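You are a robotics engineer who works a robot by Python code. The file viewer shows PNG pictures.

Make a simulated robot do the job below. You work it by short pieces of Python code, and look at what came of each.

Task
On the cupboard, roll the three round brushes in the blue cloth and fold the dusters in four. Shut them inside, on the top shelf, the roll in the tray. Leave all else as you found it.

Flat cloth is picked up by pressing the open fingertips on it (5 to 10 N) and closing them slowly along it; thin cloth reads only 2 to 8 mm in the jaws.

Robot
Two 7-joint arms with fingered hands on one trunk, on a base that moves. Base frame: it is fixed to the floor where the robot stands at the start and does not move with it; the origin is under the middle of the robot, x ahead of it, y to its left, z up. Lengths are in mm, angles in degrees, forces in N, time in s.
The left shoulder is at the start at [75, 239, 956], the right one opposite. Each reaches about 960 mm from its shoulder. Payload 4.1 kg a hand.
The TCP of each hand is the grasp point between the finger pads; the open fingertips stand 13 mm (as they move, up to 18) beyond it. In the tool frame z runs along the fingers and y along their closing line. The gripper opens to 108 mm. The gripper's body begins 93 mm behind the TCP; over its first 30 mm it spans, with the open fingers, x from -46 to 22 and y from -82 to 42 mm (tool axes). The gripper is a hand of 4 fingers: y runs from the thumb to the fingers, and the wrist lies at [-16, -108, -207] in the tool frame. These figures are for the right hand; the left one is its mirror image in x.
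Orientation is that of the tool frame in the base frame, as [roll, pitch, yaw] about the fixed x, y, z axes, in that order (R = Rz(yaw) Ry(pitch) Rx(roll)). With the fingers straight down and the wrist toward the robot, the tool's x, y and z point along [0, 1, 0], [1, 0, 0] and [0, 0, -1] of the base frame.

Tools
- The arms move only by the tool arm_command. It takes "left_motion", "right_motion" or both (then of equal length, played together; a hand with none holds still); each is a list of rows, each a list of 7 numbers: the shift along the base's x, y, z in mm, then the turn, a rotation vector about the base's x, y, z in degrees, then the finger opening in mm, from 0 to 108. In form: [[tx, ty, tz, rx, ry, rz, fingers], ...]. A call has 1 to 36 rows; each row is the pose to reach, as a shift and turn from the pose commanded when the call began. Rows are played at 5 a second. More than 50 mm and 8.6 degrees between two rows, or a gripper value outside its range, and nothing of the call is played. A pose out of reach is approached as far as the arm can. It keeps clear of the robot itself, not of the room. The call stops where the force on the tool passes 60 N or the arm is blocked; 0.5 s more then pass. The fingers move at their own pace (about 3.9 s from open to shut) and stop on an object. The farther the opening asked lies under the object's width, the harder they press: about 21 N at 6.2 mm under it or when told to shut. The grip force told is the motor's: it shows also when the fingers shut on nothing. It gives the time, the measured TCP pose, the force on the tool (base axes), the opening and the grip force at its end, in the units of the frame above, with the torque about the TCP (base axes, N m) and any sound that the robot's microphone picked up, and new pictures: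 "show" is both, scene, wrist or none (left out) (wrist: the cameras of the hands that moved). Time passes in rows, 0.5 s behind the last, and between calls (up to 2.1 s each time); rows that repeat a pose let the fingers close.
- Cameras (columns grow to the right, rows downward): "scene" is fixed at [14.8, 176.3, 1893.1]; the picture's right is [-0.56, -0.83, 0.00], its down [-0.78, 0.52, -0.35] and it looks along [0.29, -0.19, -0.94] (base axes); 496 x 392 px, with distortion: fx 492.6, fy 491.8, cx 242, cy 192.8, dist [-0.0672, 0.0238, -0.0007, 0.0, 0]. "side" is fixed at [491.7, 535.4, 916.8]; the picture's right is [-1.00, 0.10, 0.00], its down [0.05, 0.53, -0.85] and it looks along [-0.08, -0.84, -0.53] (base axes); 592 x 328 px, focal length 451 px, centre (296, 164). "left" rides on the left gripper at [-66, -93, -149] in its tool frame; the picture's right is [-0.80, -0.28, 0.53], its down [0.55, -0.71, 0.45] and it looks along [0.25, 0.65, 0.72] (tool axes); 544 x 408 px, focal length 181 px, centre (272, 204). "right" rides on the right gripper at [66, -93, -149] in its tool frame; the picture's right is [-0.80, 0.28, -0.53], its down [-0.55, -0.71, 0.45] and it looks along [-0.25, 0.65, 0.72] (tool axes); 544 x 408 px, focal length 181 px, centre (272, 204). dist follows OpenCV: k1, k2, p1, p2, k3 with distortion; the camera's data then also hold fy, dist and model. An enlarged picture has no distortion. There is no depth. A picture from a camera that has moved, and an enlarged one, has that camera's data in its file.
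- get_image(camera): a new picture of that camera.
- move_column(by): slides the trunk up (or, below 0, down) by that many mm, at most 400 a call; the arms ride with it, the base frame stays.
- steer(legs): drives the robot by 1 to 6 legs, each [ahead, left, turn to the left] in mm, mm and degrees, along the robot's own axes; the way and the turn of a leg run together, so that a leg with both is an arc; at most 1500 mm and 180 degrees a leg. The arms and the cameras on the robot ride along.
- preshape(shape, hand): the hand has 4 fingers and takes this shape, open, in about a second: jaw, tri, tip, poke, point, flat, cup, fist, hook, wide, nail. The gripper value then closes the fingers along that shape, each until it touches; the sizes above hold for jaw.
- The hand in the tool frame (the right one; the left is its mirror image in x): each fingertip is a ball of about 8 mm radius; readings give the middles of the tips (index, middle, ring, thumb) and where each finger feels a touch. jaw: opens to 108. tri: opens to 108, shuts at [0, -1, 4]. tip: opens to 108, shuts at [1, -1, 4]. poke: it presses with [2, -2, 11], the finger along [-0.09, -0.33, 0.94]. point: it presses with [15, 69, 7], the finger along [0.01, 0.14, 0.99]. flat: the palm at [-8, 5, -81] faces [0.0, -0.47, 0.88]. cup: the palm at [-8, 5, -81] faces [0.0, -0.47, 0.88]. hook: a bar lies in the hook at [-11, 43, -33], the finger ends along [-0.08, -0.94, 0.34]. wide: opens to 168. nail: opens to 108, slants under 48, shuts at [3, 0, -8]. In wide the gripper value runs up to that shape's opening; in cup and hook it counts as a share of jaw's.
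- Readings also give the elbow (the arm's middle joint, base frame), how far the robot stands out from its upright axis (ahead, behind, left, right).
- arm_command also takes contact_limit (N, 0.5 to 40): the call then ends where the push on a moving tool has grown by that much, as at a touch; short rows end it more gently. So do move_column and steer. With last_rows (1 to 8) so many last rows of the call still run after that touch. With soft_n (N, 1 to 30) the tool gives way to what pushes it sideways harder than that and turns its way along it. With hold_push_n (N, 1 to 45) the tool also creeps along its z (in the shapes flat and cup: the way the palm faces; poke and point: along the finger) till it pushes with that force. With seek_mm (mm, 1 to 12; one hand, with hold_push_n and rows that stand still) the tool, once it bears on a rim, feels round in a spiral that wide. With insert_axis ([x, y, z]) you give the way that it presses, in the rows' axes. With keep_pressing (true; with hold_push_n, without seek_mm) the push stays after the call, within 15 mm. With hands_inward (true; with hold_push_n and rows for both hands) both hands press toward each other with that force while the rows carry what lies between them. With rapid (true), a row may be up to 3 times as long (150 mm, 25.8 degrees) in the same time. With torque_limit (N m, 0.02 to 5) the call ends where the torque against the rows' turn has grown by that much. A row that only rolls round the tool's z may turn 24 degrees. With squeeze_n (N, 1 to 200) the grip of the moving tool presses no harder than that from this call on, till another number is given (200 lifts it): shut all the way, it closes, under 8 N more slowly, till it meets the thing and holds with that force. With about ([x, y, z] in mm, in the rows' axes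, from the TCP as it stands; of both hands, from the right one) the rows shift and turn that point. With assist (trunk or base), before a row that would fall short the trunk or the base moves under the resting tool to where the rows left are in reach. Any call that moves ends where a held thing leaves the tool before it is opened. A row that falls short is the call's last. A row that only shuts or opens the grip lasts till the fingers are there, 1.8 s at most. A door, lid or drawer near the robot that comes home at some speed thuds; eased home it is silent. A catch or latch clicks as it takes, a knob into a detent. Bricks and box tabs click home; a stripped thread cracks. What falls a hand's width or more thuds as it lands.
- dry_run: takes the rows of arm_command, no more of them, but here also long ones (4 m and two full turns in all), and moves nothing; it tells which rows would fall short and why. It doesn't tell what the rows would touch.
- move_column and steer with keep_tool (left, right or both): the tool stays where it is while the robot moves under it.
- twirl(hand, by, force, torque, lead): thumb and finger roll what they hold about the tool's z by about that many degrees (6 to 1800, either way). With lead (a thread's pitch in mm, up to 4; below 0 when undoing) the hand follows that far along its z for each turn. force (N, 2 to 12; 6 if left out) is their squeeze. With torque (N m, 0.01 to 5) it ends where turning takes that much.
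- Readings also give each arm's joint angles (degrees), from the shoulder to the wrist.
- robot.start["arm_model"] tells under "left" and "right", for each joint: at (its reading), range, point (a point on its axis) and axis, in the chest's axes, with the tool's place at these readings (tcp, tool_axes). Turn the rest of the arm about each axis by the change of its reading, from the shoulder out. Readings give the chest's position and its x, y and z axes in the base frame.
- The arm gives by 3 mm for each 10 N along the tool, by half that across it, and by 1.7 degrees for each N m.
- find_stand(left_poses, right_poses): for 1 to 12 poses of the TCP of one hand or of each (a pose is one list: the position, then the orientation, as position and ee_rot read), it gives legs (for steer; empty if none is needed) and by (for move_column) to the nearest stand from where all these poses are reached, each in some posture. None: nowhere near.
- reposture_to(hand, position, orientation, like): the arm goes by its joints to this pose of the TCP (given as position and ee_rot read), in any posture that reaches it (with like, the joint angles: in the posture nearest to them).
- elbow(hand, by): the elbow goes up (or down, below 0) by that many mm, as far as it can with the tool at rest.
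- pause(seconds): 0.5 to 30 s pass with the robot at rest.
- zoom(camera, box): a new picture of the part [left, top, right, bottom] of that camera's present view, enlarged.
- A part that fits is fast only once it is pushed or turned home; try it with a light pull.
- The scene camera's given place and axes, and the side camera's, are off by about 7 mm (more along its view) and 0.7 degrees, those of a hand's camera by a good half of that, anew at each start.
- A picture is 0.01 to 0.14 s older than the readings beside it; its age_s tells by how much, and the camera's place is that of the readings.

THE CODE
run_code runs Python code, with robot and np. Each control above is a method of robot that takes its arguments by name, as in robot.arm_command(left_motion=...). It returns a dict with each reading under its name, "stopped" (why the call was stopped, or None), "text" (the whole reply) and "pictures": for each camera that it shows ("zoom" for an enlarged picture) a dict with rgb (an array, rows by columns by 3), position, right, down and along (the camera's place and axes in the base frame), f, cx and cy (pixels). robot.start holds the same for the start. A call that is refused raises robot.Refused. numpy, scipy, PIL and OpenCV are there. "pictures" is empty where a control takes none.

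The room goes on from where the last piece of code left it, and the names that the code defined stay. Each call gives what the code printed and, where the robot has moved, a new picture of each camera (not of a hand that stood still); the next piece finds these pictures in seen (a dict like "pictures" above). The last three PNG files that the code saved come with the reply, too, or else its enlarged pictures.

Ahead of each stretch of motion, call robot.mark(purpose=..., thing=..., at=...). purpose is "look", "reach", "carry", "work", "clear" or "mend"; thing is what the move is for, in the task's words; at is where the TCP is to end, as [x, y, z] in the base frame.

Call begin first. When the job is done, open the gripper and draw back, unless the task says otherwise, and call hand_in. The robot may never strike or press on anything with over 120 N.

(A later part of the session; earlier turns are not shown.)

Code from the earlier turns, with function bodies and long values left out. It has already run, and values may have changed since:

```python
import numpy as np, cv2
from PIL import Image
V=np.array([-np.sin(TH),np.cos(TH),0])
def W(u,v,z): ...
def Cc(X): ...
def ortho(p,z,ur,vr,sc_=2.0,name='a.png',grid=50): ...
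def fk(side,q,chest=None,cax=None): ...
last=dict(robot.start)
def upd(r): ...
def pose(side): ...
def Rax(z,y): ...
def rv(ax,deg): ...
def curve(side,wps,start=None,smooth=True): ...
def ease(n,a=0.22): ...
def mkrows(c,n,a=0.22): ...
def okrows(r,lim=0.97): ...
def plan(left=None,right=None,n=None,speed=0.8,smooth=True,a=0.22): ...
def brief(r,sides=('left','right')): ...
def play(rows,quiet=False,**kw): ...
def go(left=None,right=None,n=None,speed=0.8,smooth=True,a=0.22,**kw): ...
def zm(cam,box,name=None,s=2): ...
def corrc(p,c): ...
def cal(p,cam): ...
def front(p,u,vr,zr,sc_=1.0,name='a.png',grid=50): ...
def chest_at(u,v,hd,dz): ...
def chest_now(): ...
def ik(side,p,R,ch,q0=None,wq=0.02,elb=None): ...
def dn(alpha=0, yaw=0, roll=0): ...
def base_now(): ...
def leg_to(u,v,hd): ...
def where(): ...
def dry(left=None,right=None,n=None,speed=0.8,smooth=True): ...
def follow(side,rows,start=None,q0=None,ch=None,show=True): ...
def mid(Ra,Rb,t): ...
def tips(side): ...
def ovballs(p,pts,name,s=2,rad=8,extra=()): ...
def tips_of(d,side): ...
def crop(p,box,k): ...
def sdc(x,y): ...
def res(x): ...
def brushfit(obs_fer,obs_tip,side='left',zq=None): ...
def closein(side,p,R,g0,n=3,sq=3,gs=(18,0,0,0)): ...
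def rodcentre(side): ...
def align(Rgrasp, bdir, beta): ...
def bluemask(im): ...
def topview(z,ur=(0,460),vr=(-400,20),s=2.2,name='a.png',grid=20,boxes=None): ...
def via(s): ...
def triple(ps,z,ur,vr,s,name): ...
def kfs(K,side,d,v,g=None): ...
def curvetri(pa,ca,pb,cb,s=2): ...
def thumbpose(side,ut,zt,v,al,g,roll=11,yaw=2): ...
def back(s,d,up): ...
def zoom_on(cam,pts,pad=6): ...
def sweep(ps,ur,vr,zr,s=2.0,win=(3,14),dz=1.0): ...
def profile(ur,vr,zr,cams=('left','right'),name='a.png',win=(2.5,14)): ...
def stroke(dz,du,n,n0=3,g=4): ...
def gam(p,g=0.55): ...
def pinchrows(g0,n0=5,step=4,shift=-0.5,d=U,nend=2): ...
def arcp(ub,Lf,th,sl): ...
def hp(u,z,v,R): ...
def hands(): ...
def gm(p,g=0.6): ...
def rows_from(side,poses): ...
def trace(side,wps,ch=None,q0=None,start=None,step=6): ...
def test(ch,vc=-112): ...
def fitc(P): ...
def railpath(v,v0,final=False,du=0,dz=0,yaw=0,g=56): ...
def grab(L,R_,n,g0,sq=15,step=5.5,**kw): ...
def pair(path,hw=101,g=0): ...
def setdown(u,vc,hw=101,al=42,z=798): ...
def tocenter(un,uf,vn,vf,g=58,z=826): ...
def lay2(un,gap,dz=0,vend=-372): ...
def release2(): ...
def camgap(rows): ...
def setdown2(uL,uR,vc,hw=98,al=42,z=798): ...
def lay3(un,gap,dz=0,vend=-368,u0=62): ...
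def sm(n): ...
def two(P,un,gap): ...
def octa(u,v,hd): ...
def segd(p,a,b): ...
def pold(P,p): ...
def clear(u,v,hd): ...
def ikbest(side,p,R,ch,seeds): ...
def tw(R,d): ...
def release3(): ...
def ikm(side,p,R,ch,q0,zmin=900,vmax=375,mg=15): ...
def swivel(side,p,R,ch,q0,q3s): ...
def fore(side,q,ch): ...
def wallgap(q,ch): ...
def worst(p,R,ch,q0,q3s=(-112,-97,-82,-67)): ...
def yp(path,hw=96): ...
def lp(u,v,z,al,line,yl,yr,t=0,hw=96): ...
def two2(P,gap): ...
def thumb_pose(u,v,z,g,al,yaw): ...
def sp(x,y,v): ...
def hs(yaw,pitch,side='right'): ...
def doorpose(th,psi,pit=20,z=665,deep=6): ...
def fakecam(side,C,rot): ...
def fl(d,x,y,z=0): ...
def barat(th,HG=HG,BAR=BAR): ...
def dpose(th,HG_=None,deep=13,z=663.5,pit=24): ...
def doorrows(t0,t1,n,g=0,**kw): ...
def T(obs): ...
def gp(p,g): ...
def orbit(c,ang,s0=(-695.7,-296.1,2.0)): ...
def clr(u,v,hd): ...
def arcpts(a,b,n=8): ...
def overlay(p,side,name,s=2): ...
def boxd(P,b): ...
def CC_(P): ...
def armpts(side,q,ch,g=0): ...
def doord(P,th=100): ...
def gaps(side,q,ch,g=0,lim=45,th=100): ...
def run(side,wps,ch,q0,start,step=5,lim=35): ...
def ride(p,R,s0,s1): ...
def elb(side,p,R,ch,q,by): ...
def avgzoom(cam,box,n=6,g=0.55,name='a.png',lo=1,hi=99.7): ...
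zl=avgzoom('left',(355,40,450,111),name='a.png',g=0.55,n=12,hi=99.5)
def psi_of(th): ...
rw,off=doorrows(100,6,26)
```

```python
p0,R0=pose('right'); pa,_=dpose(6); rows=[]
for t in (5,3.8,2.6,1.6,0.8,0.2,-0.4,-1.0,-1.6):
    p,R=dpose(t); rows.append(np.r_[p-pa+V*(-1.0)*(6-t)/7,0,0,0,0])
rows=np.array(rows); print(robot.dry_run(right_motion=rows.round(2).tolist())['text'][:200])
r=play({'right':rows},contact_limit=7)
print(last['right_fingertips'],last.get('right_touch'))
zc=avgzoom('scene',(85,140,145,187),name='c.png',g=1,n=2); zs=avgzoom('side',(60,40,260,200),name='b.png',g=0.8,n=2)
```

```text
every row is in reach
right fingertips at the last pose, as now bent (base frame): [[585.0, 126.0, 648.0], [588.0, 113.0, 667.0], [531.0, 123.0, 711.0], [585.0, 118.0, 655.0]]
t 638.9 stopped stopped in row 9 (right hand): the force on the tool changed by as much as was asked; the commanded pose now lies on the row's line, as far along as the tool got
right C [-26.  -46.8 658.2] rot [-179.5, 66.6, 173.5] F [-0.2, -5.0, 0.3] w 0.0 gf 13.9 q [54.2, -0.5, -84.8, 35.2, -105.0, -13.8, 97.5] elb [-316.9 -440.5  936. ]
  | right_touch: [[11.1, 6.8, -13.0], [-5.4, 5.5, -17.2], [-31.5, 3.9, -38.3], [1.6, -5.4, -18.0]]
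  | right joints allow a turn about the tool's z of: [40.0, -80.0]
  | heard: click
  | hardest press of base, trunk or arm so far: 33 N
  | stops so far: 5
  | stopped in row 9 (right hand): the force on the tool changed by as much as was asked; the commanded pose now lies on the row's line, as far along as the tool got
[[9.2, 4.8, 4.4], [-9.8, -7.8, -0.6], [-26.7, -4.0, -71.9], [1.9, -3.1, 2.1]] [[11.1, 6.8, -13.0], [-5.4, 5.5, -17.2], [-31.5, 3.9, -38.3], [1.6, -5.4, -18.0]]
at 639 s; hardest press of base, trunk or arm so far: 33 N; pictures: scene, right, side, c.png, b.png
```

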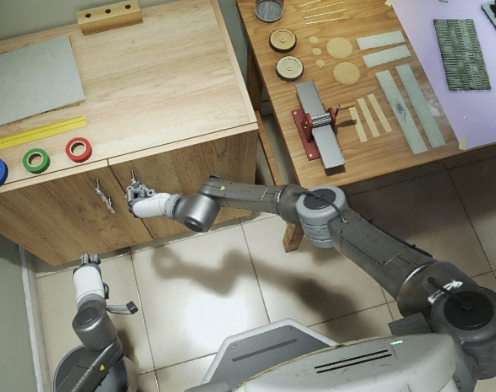

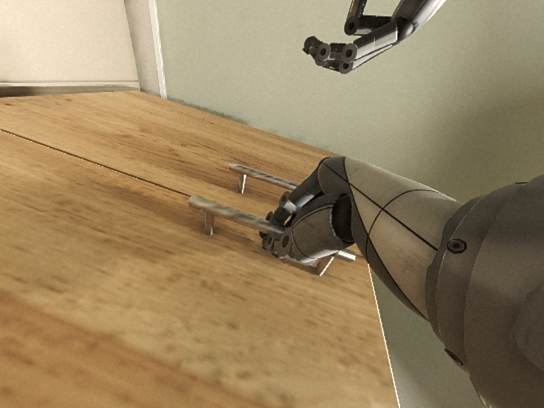

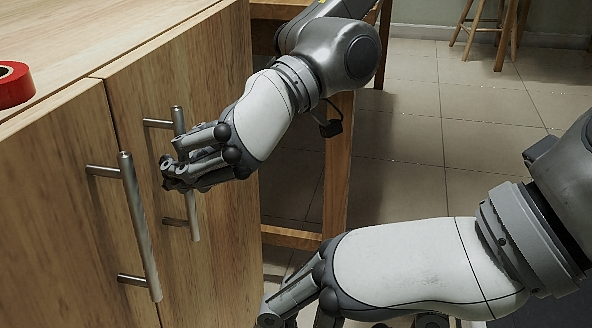

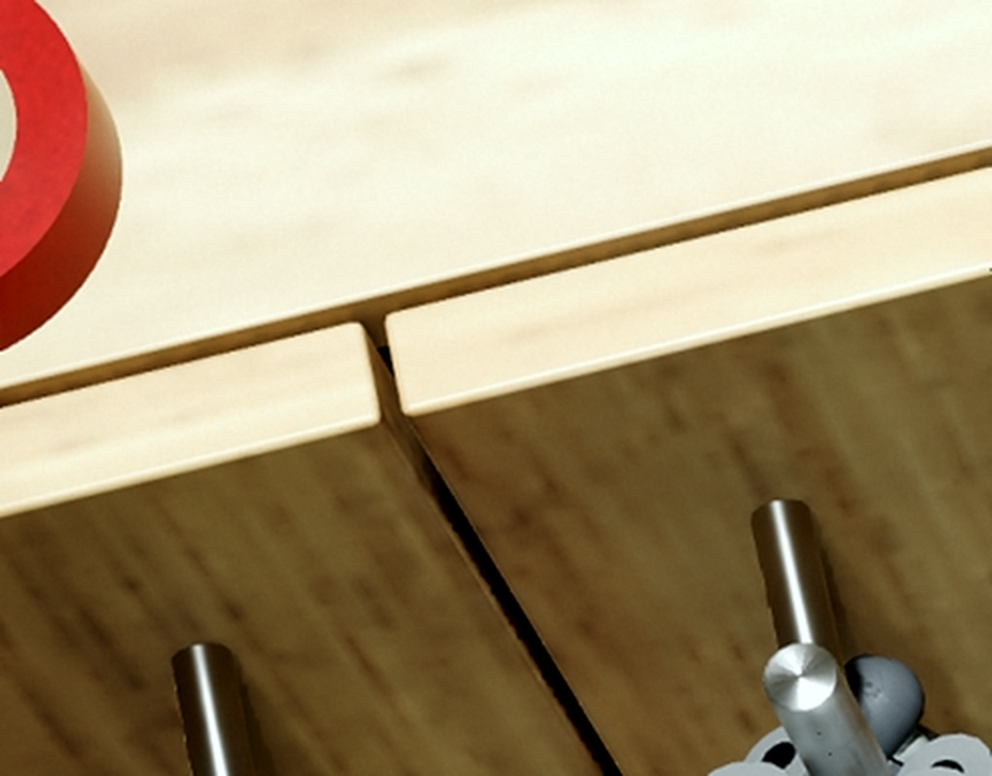

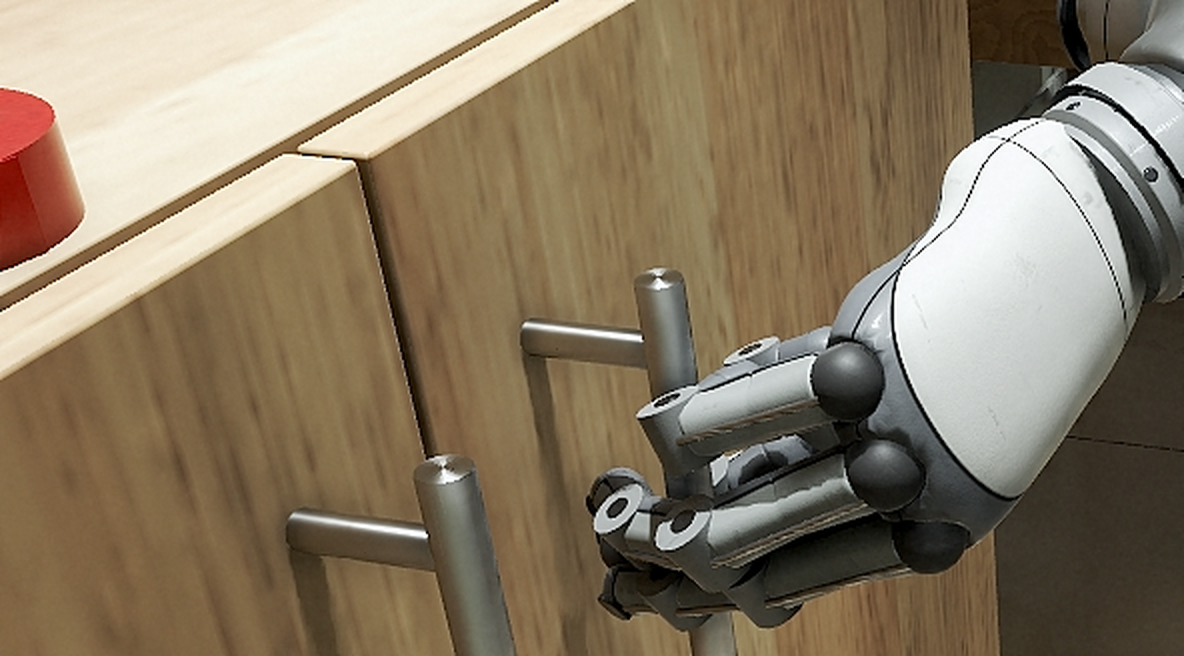

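```python
robot.mark(purpose='clear',thing='right cupboard door handle',at=W(-220,-130,740).round().tolist())
r=play({'right':np.array([[0,0,0,0,0,0,24.],[0,0,0,0,0,0,42.],[0,0,0,0,0,0,42.]])})
print(last['right_fingertips'],last.get('right_touch'),[Cc(t).round() for t in tips('right')])
zc=avgzoom('scene',(100,150,180,213),name='c.png',g=1,n=2)
```

```text
t 641.8 stopped None
right C [-30.4 -46.3 659. ] rot [-179.7, 67.4, 173.4] F [-10.1, -0.8, 1.1] w 41.6 gf 0.0 q [53.5, -0.3, -84.4, 35.8, -105.0, -14.5, 96.2] elb [-319.4 -442.4  933. ]
  | left_mean force: [0.11, 1.42, 1.11]
  | right_mean force: [-5.02, -2.0, -0.16]
  | right_touch: [-, -, [-31.5, 0.4, -33.6], -]
  | right joints allow a turn about the tool's z of: [40.0, -80.0]
  | hardest press of base, trunk or arm so far: 33 N
  | stops so far: 5
[[9.3, 28.3, 3.8], [-8.7, 28.5, 4.3], [-26.8, -8.1, -58.9], [-2.0, -29.3, 2.5]] [None, None, [-31.5, 0.4, -33.6], None] [array([-37., -19., 649.]), array([-30., -17., 665.]), array([-71., -64., 706.]), array([-21., -74., 660.])]
at 642 s; hardest press of base, trunk or arm so far: 33 N; pictures: scene, right, side, c.png
```

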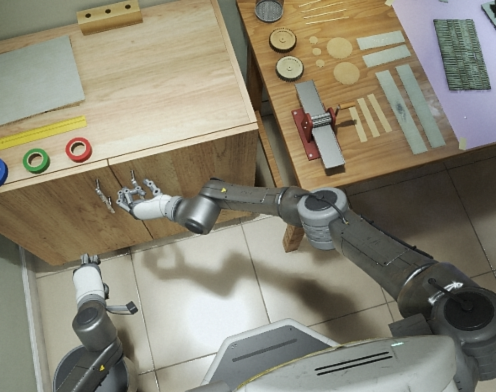

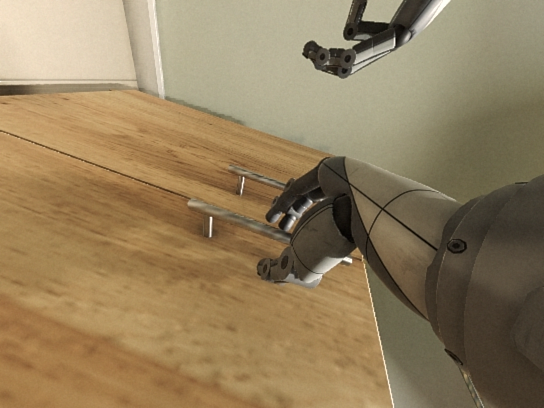

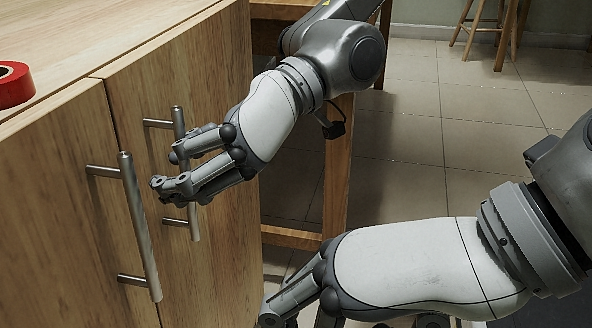

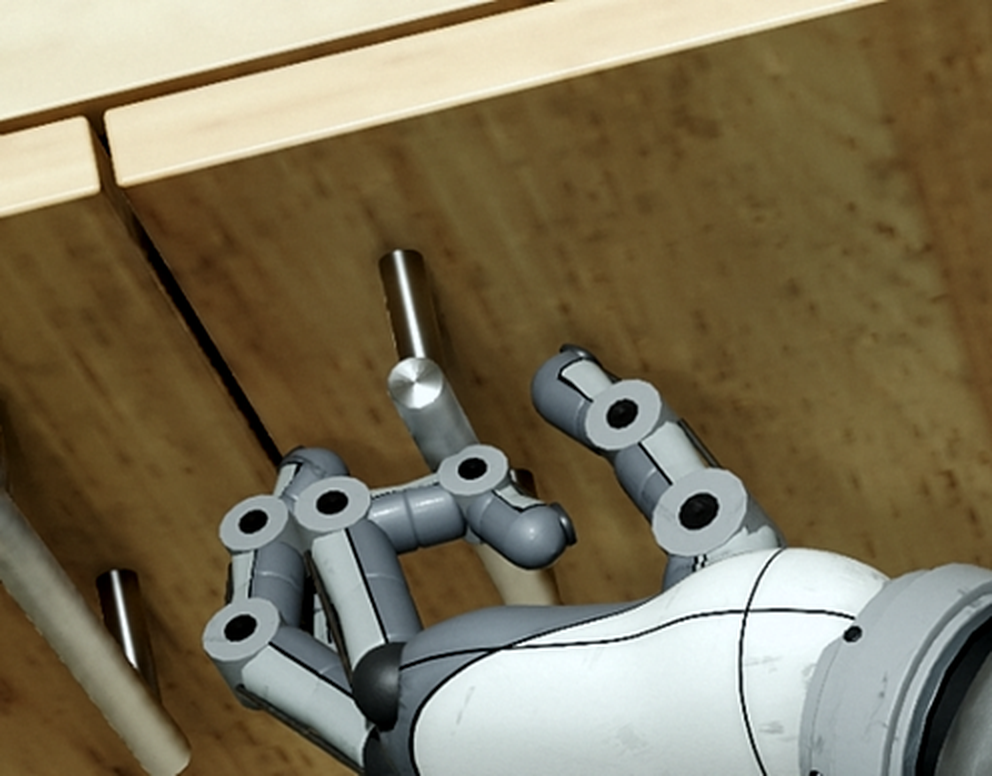

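```python
p0,R0=pose('right')
Wb=[(W(-100,-52,672),R0,44),(W(-210,-130,720),R0,90)]
q=run('right',Wb,chest_now(),last['right_joint angles'],pose('right'),lim=-50)
r=go(right=Wb,n=10)
zc=avgzoom('scene',(0,0,330,261),name='a.png',g=1,n=2); zs=avgzoom('side',(60,40,260,200),name='b.png',g=0.8,n=2); z5=avgzoom('scene',(85,140,145,187),name='c.png',g=1,n=2)
```

```text
[-100.  -52.  672.] [ 37.   3. -73.  57. -70. -14.  38.] e 0.1 el [-383. -491.  862.] wr [-256. -199.  767.] {}
   [-210. -130.  720.] [ 35.  20. -89.  94. -46. -37.  17.] e 0 el [-386. -606.  867.] wr [-366. -277.  815.] {}
t 644.2 stopped None
right C [-206.4 -131.3  718.9] rot [180.0, 66.1, 173.1] F [2.4, 0.4, -0.9] w 89.4 gf 0.0 q [33.5, 20.4, -86.8, 94.7, -43.4, -36.3, 13.4] elb [-393.3 -608.5  863. ]
  | right joints allow a turn about the tool's z of: [110.0, -110.0]
  | hardest press of base, trunk or arm so far: 33 N
  | stops so far: 5
at 644 s; hardest press of base, trunk or arm so far: 33 N; pictures: scene, right, side, a.png, b.png, c.png
```

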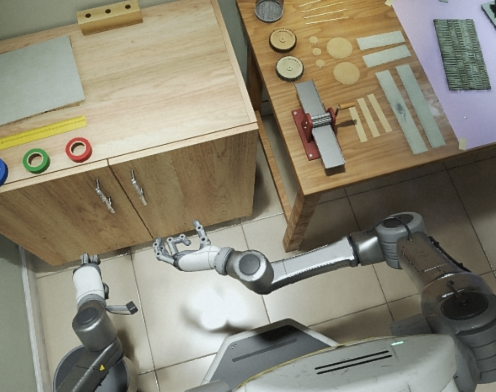

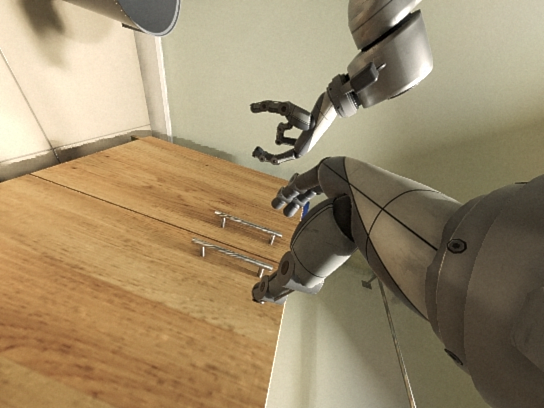

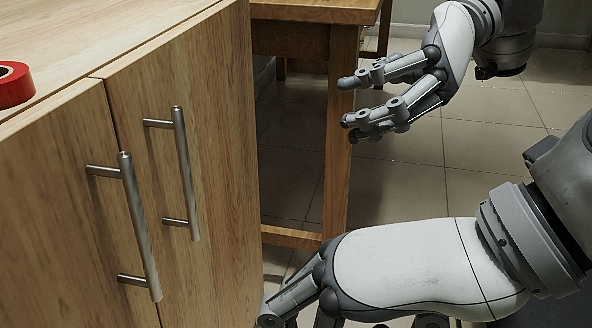

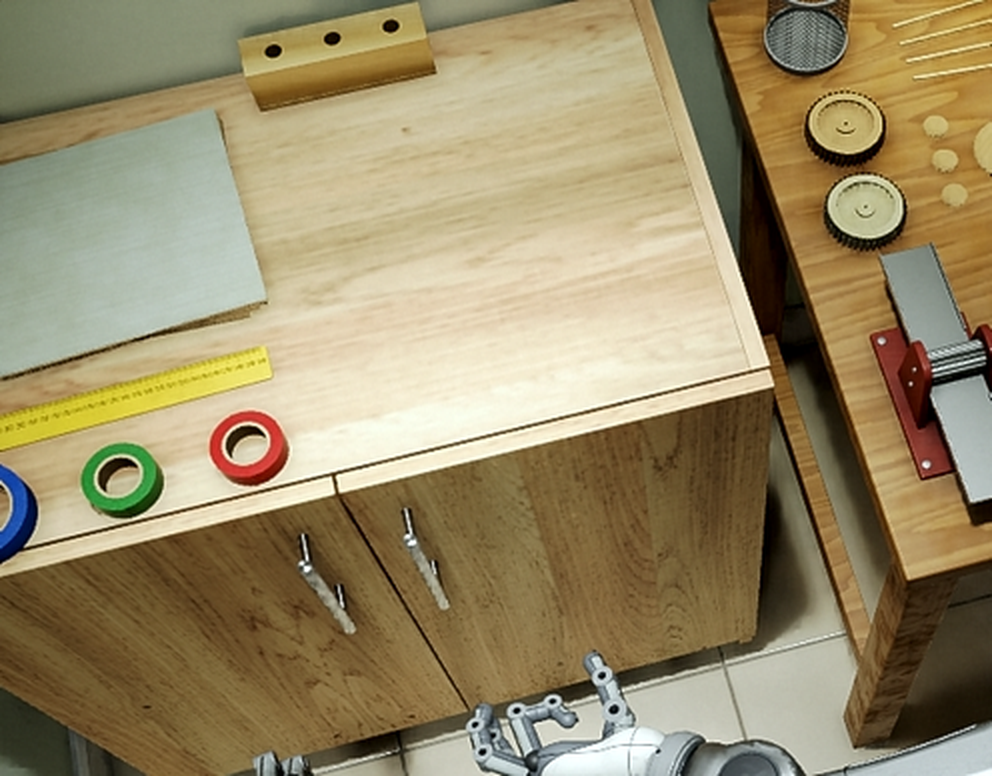

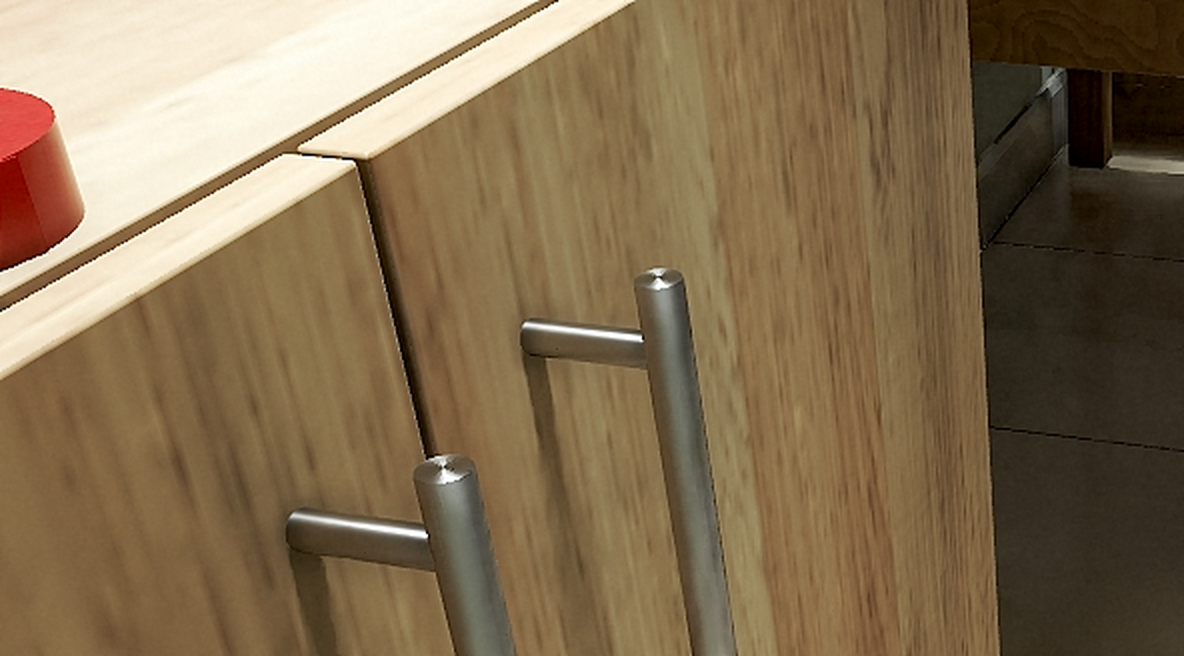

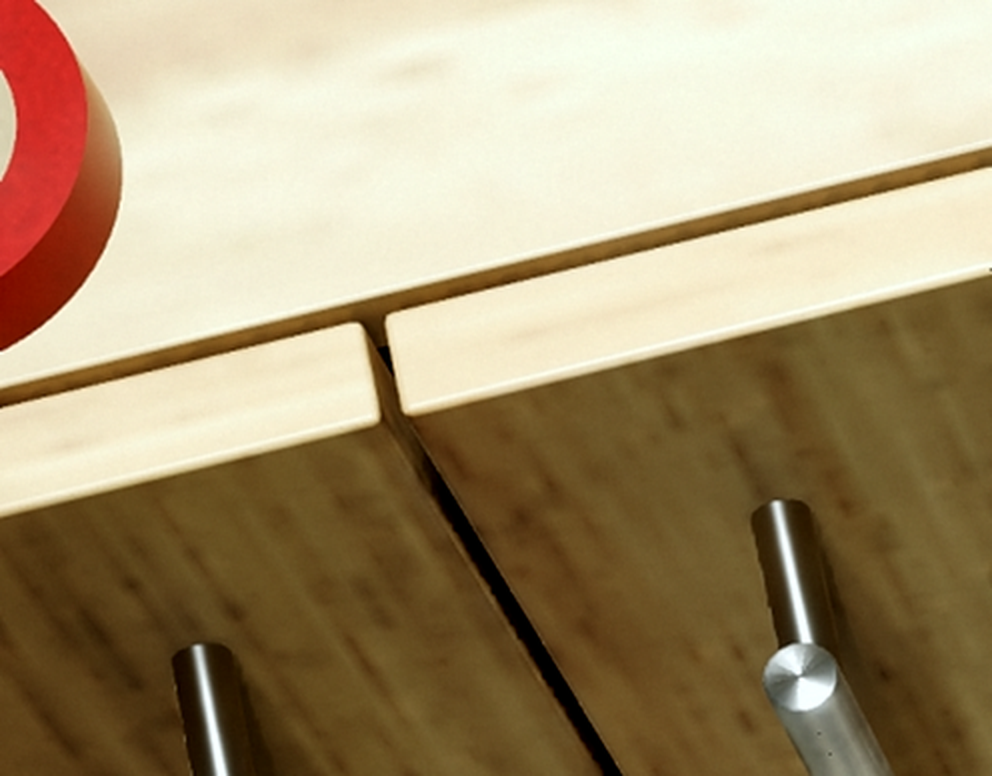

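```python
a=robot.start['pictures']['scene']['rgb']; b=robot.get_image(camera='scene')['pictures']['scene']['rgb']
im=np.hstack([a,b]); Image.fromarray(im).resize((im.shape[1]*3//2,im.shape[0]*3//2),Image.LANCZOS).save('a.png')
Image.fromarray(((a.astype(float)+b)/2).astype(np.uint8)).resize((992,784),Image.LANCZOS).save('b.png')
```

```text
at 644 s; hardest press of base, trunk or arm so far: 33 N; pictures: a.png, b.png
```

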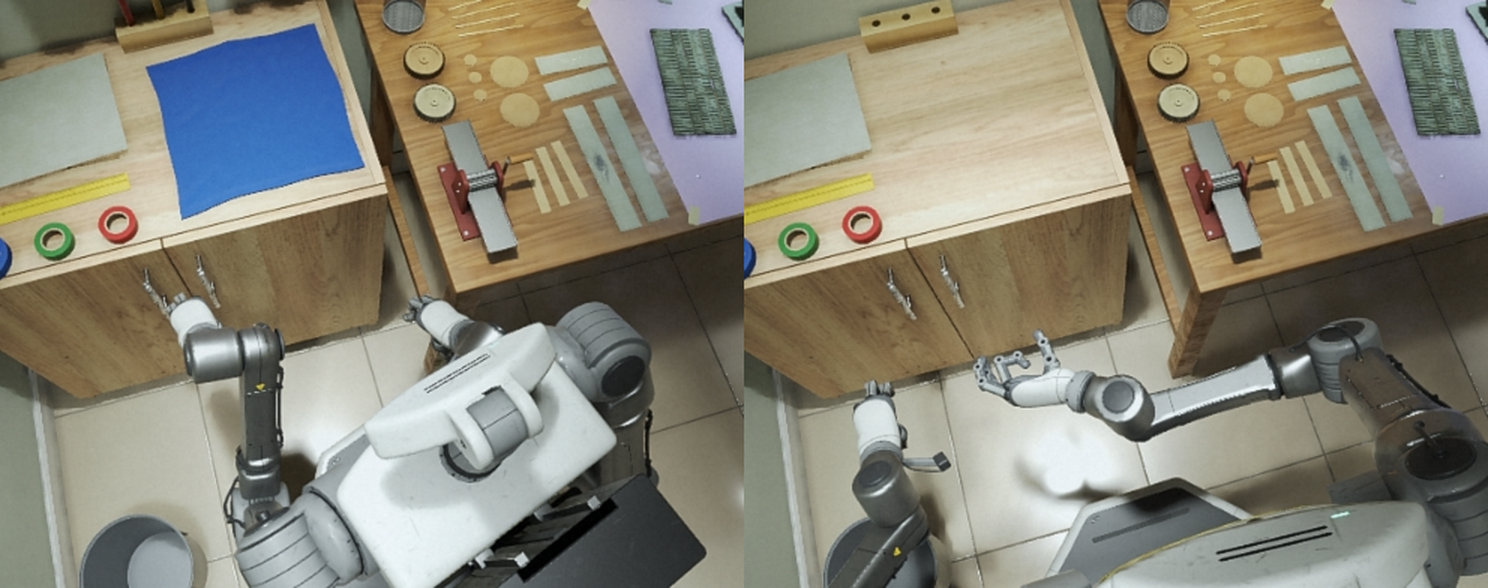

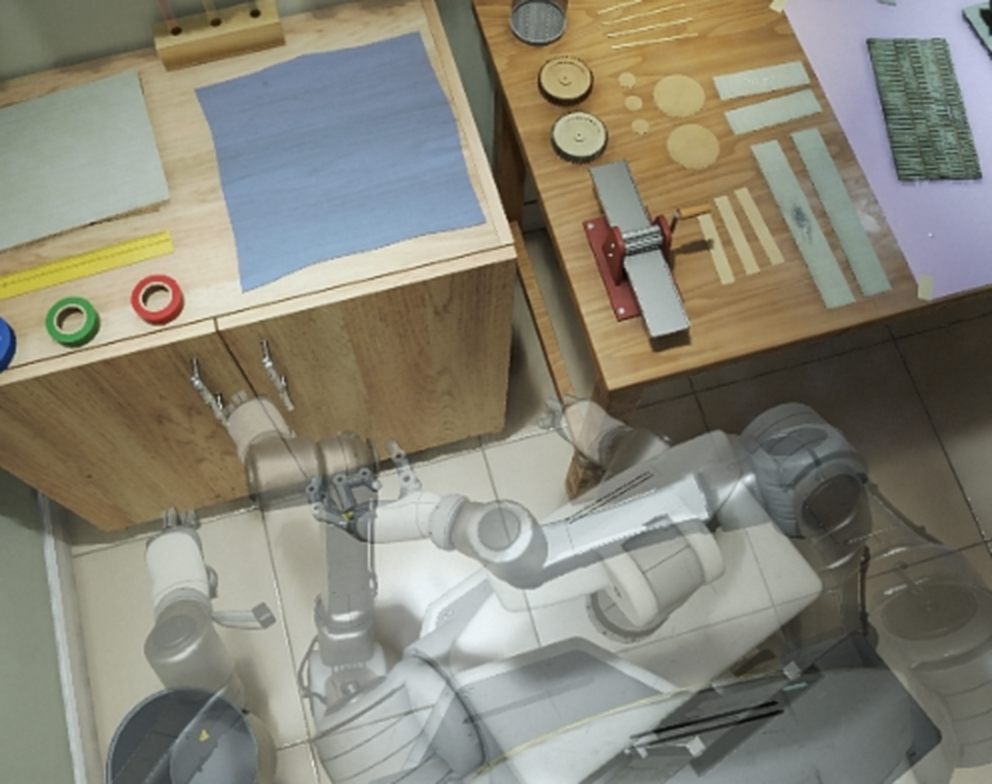

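Request:
hand_in()

```text
Handed in.
```

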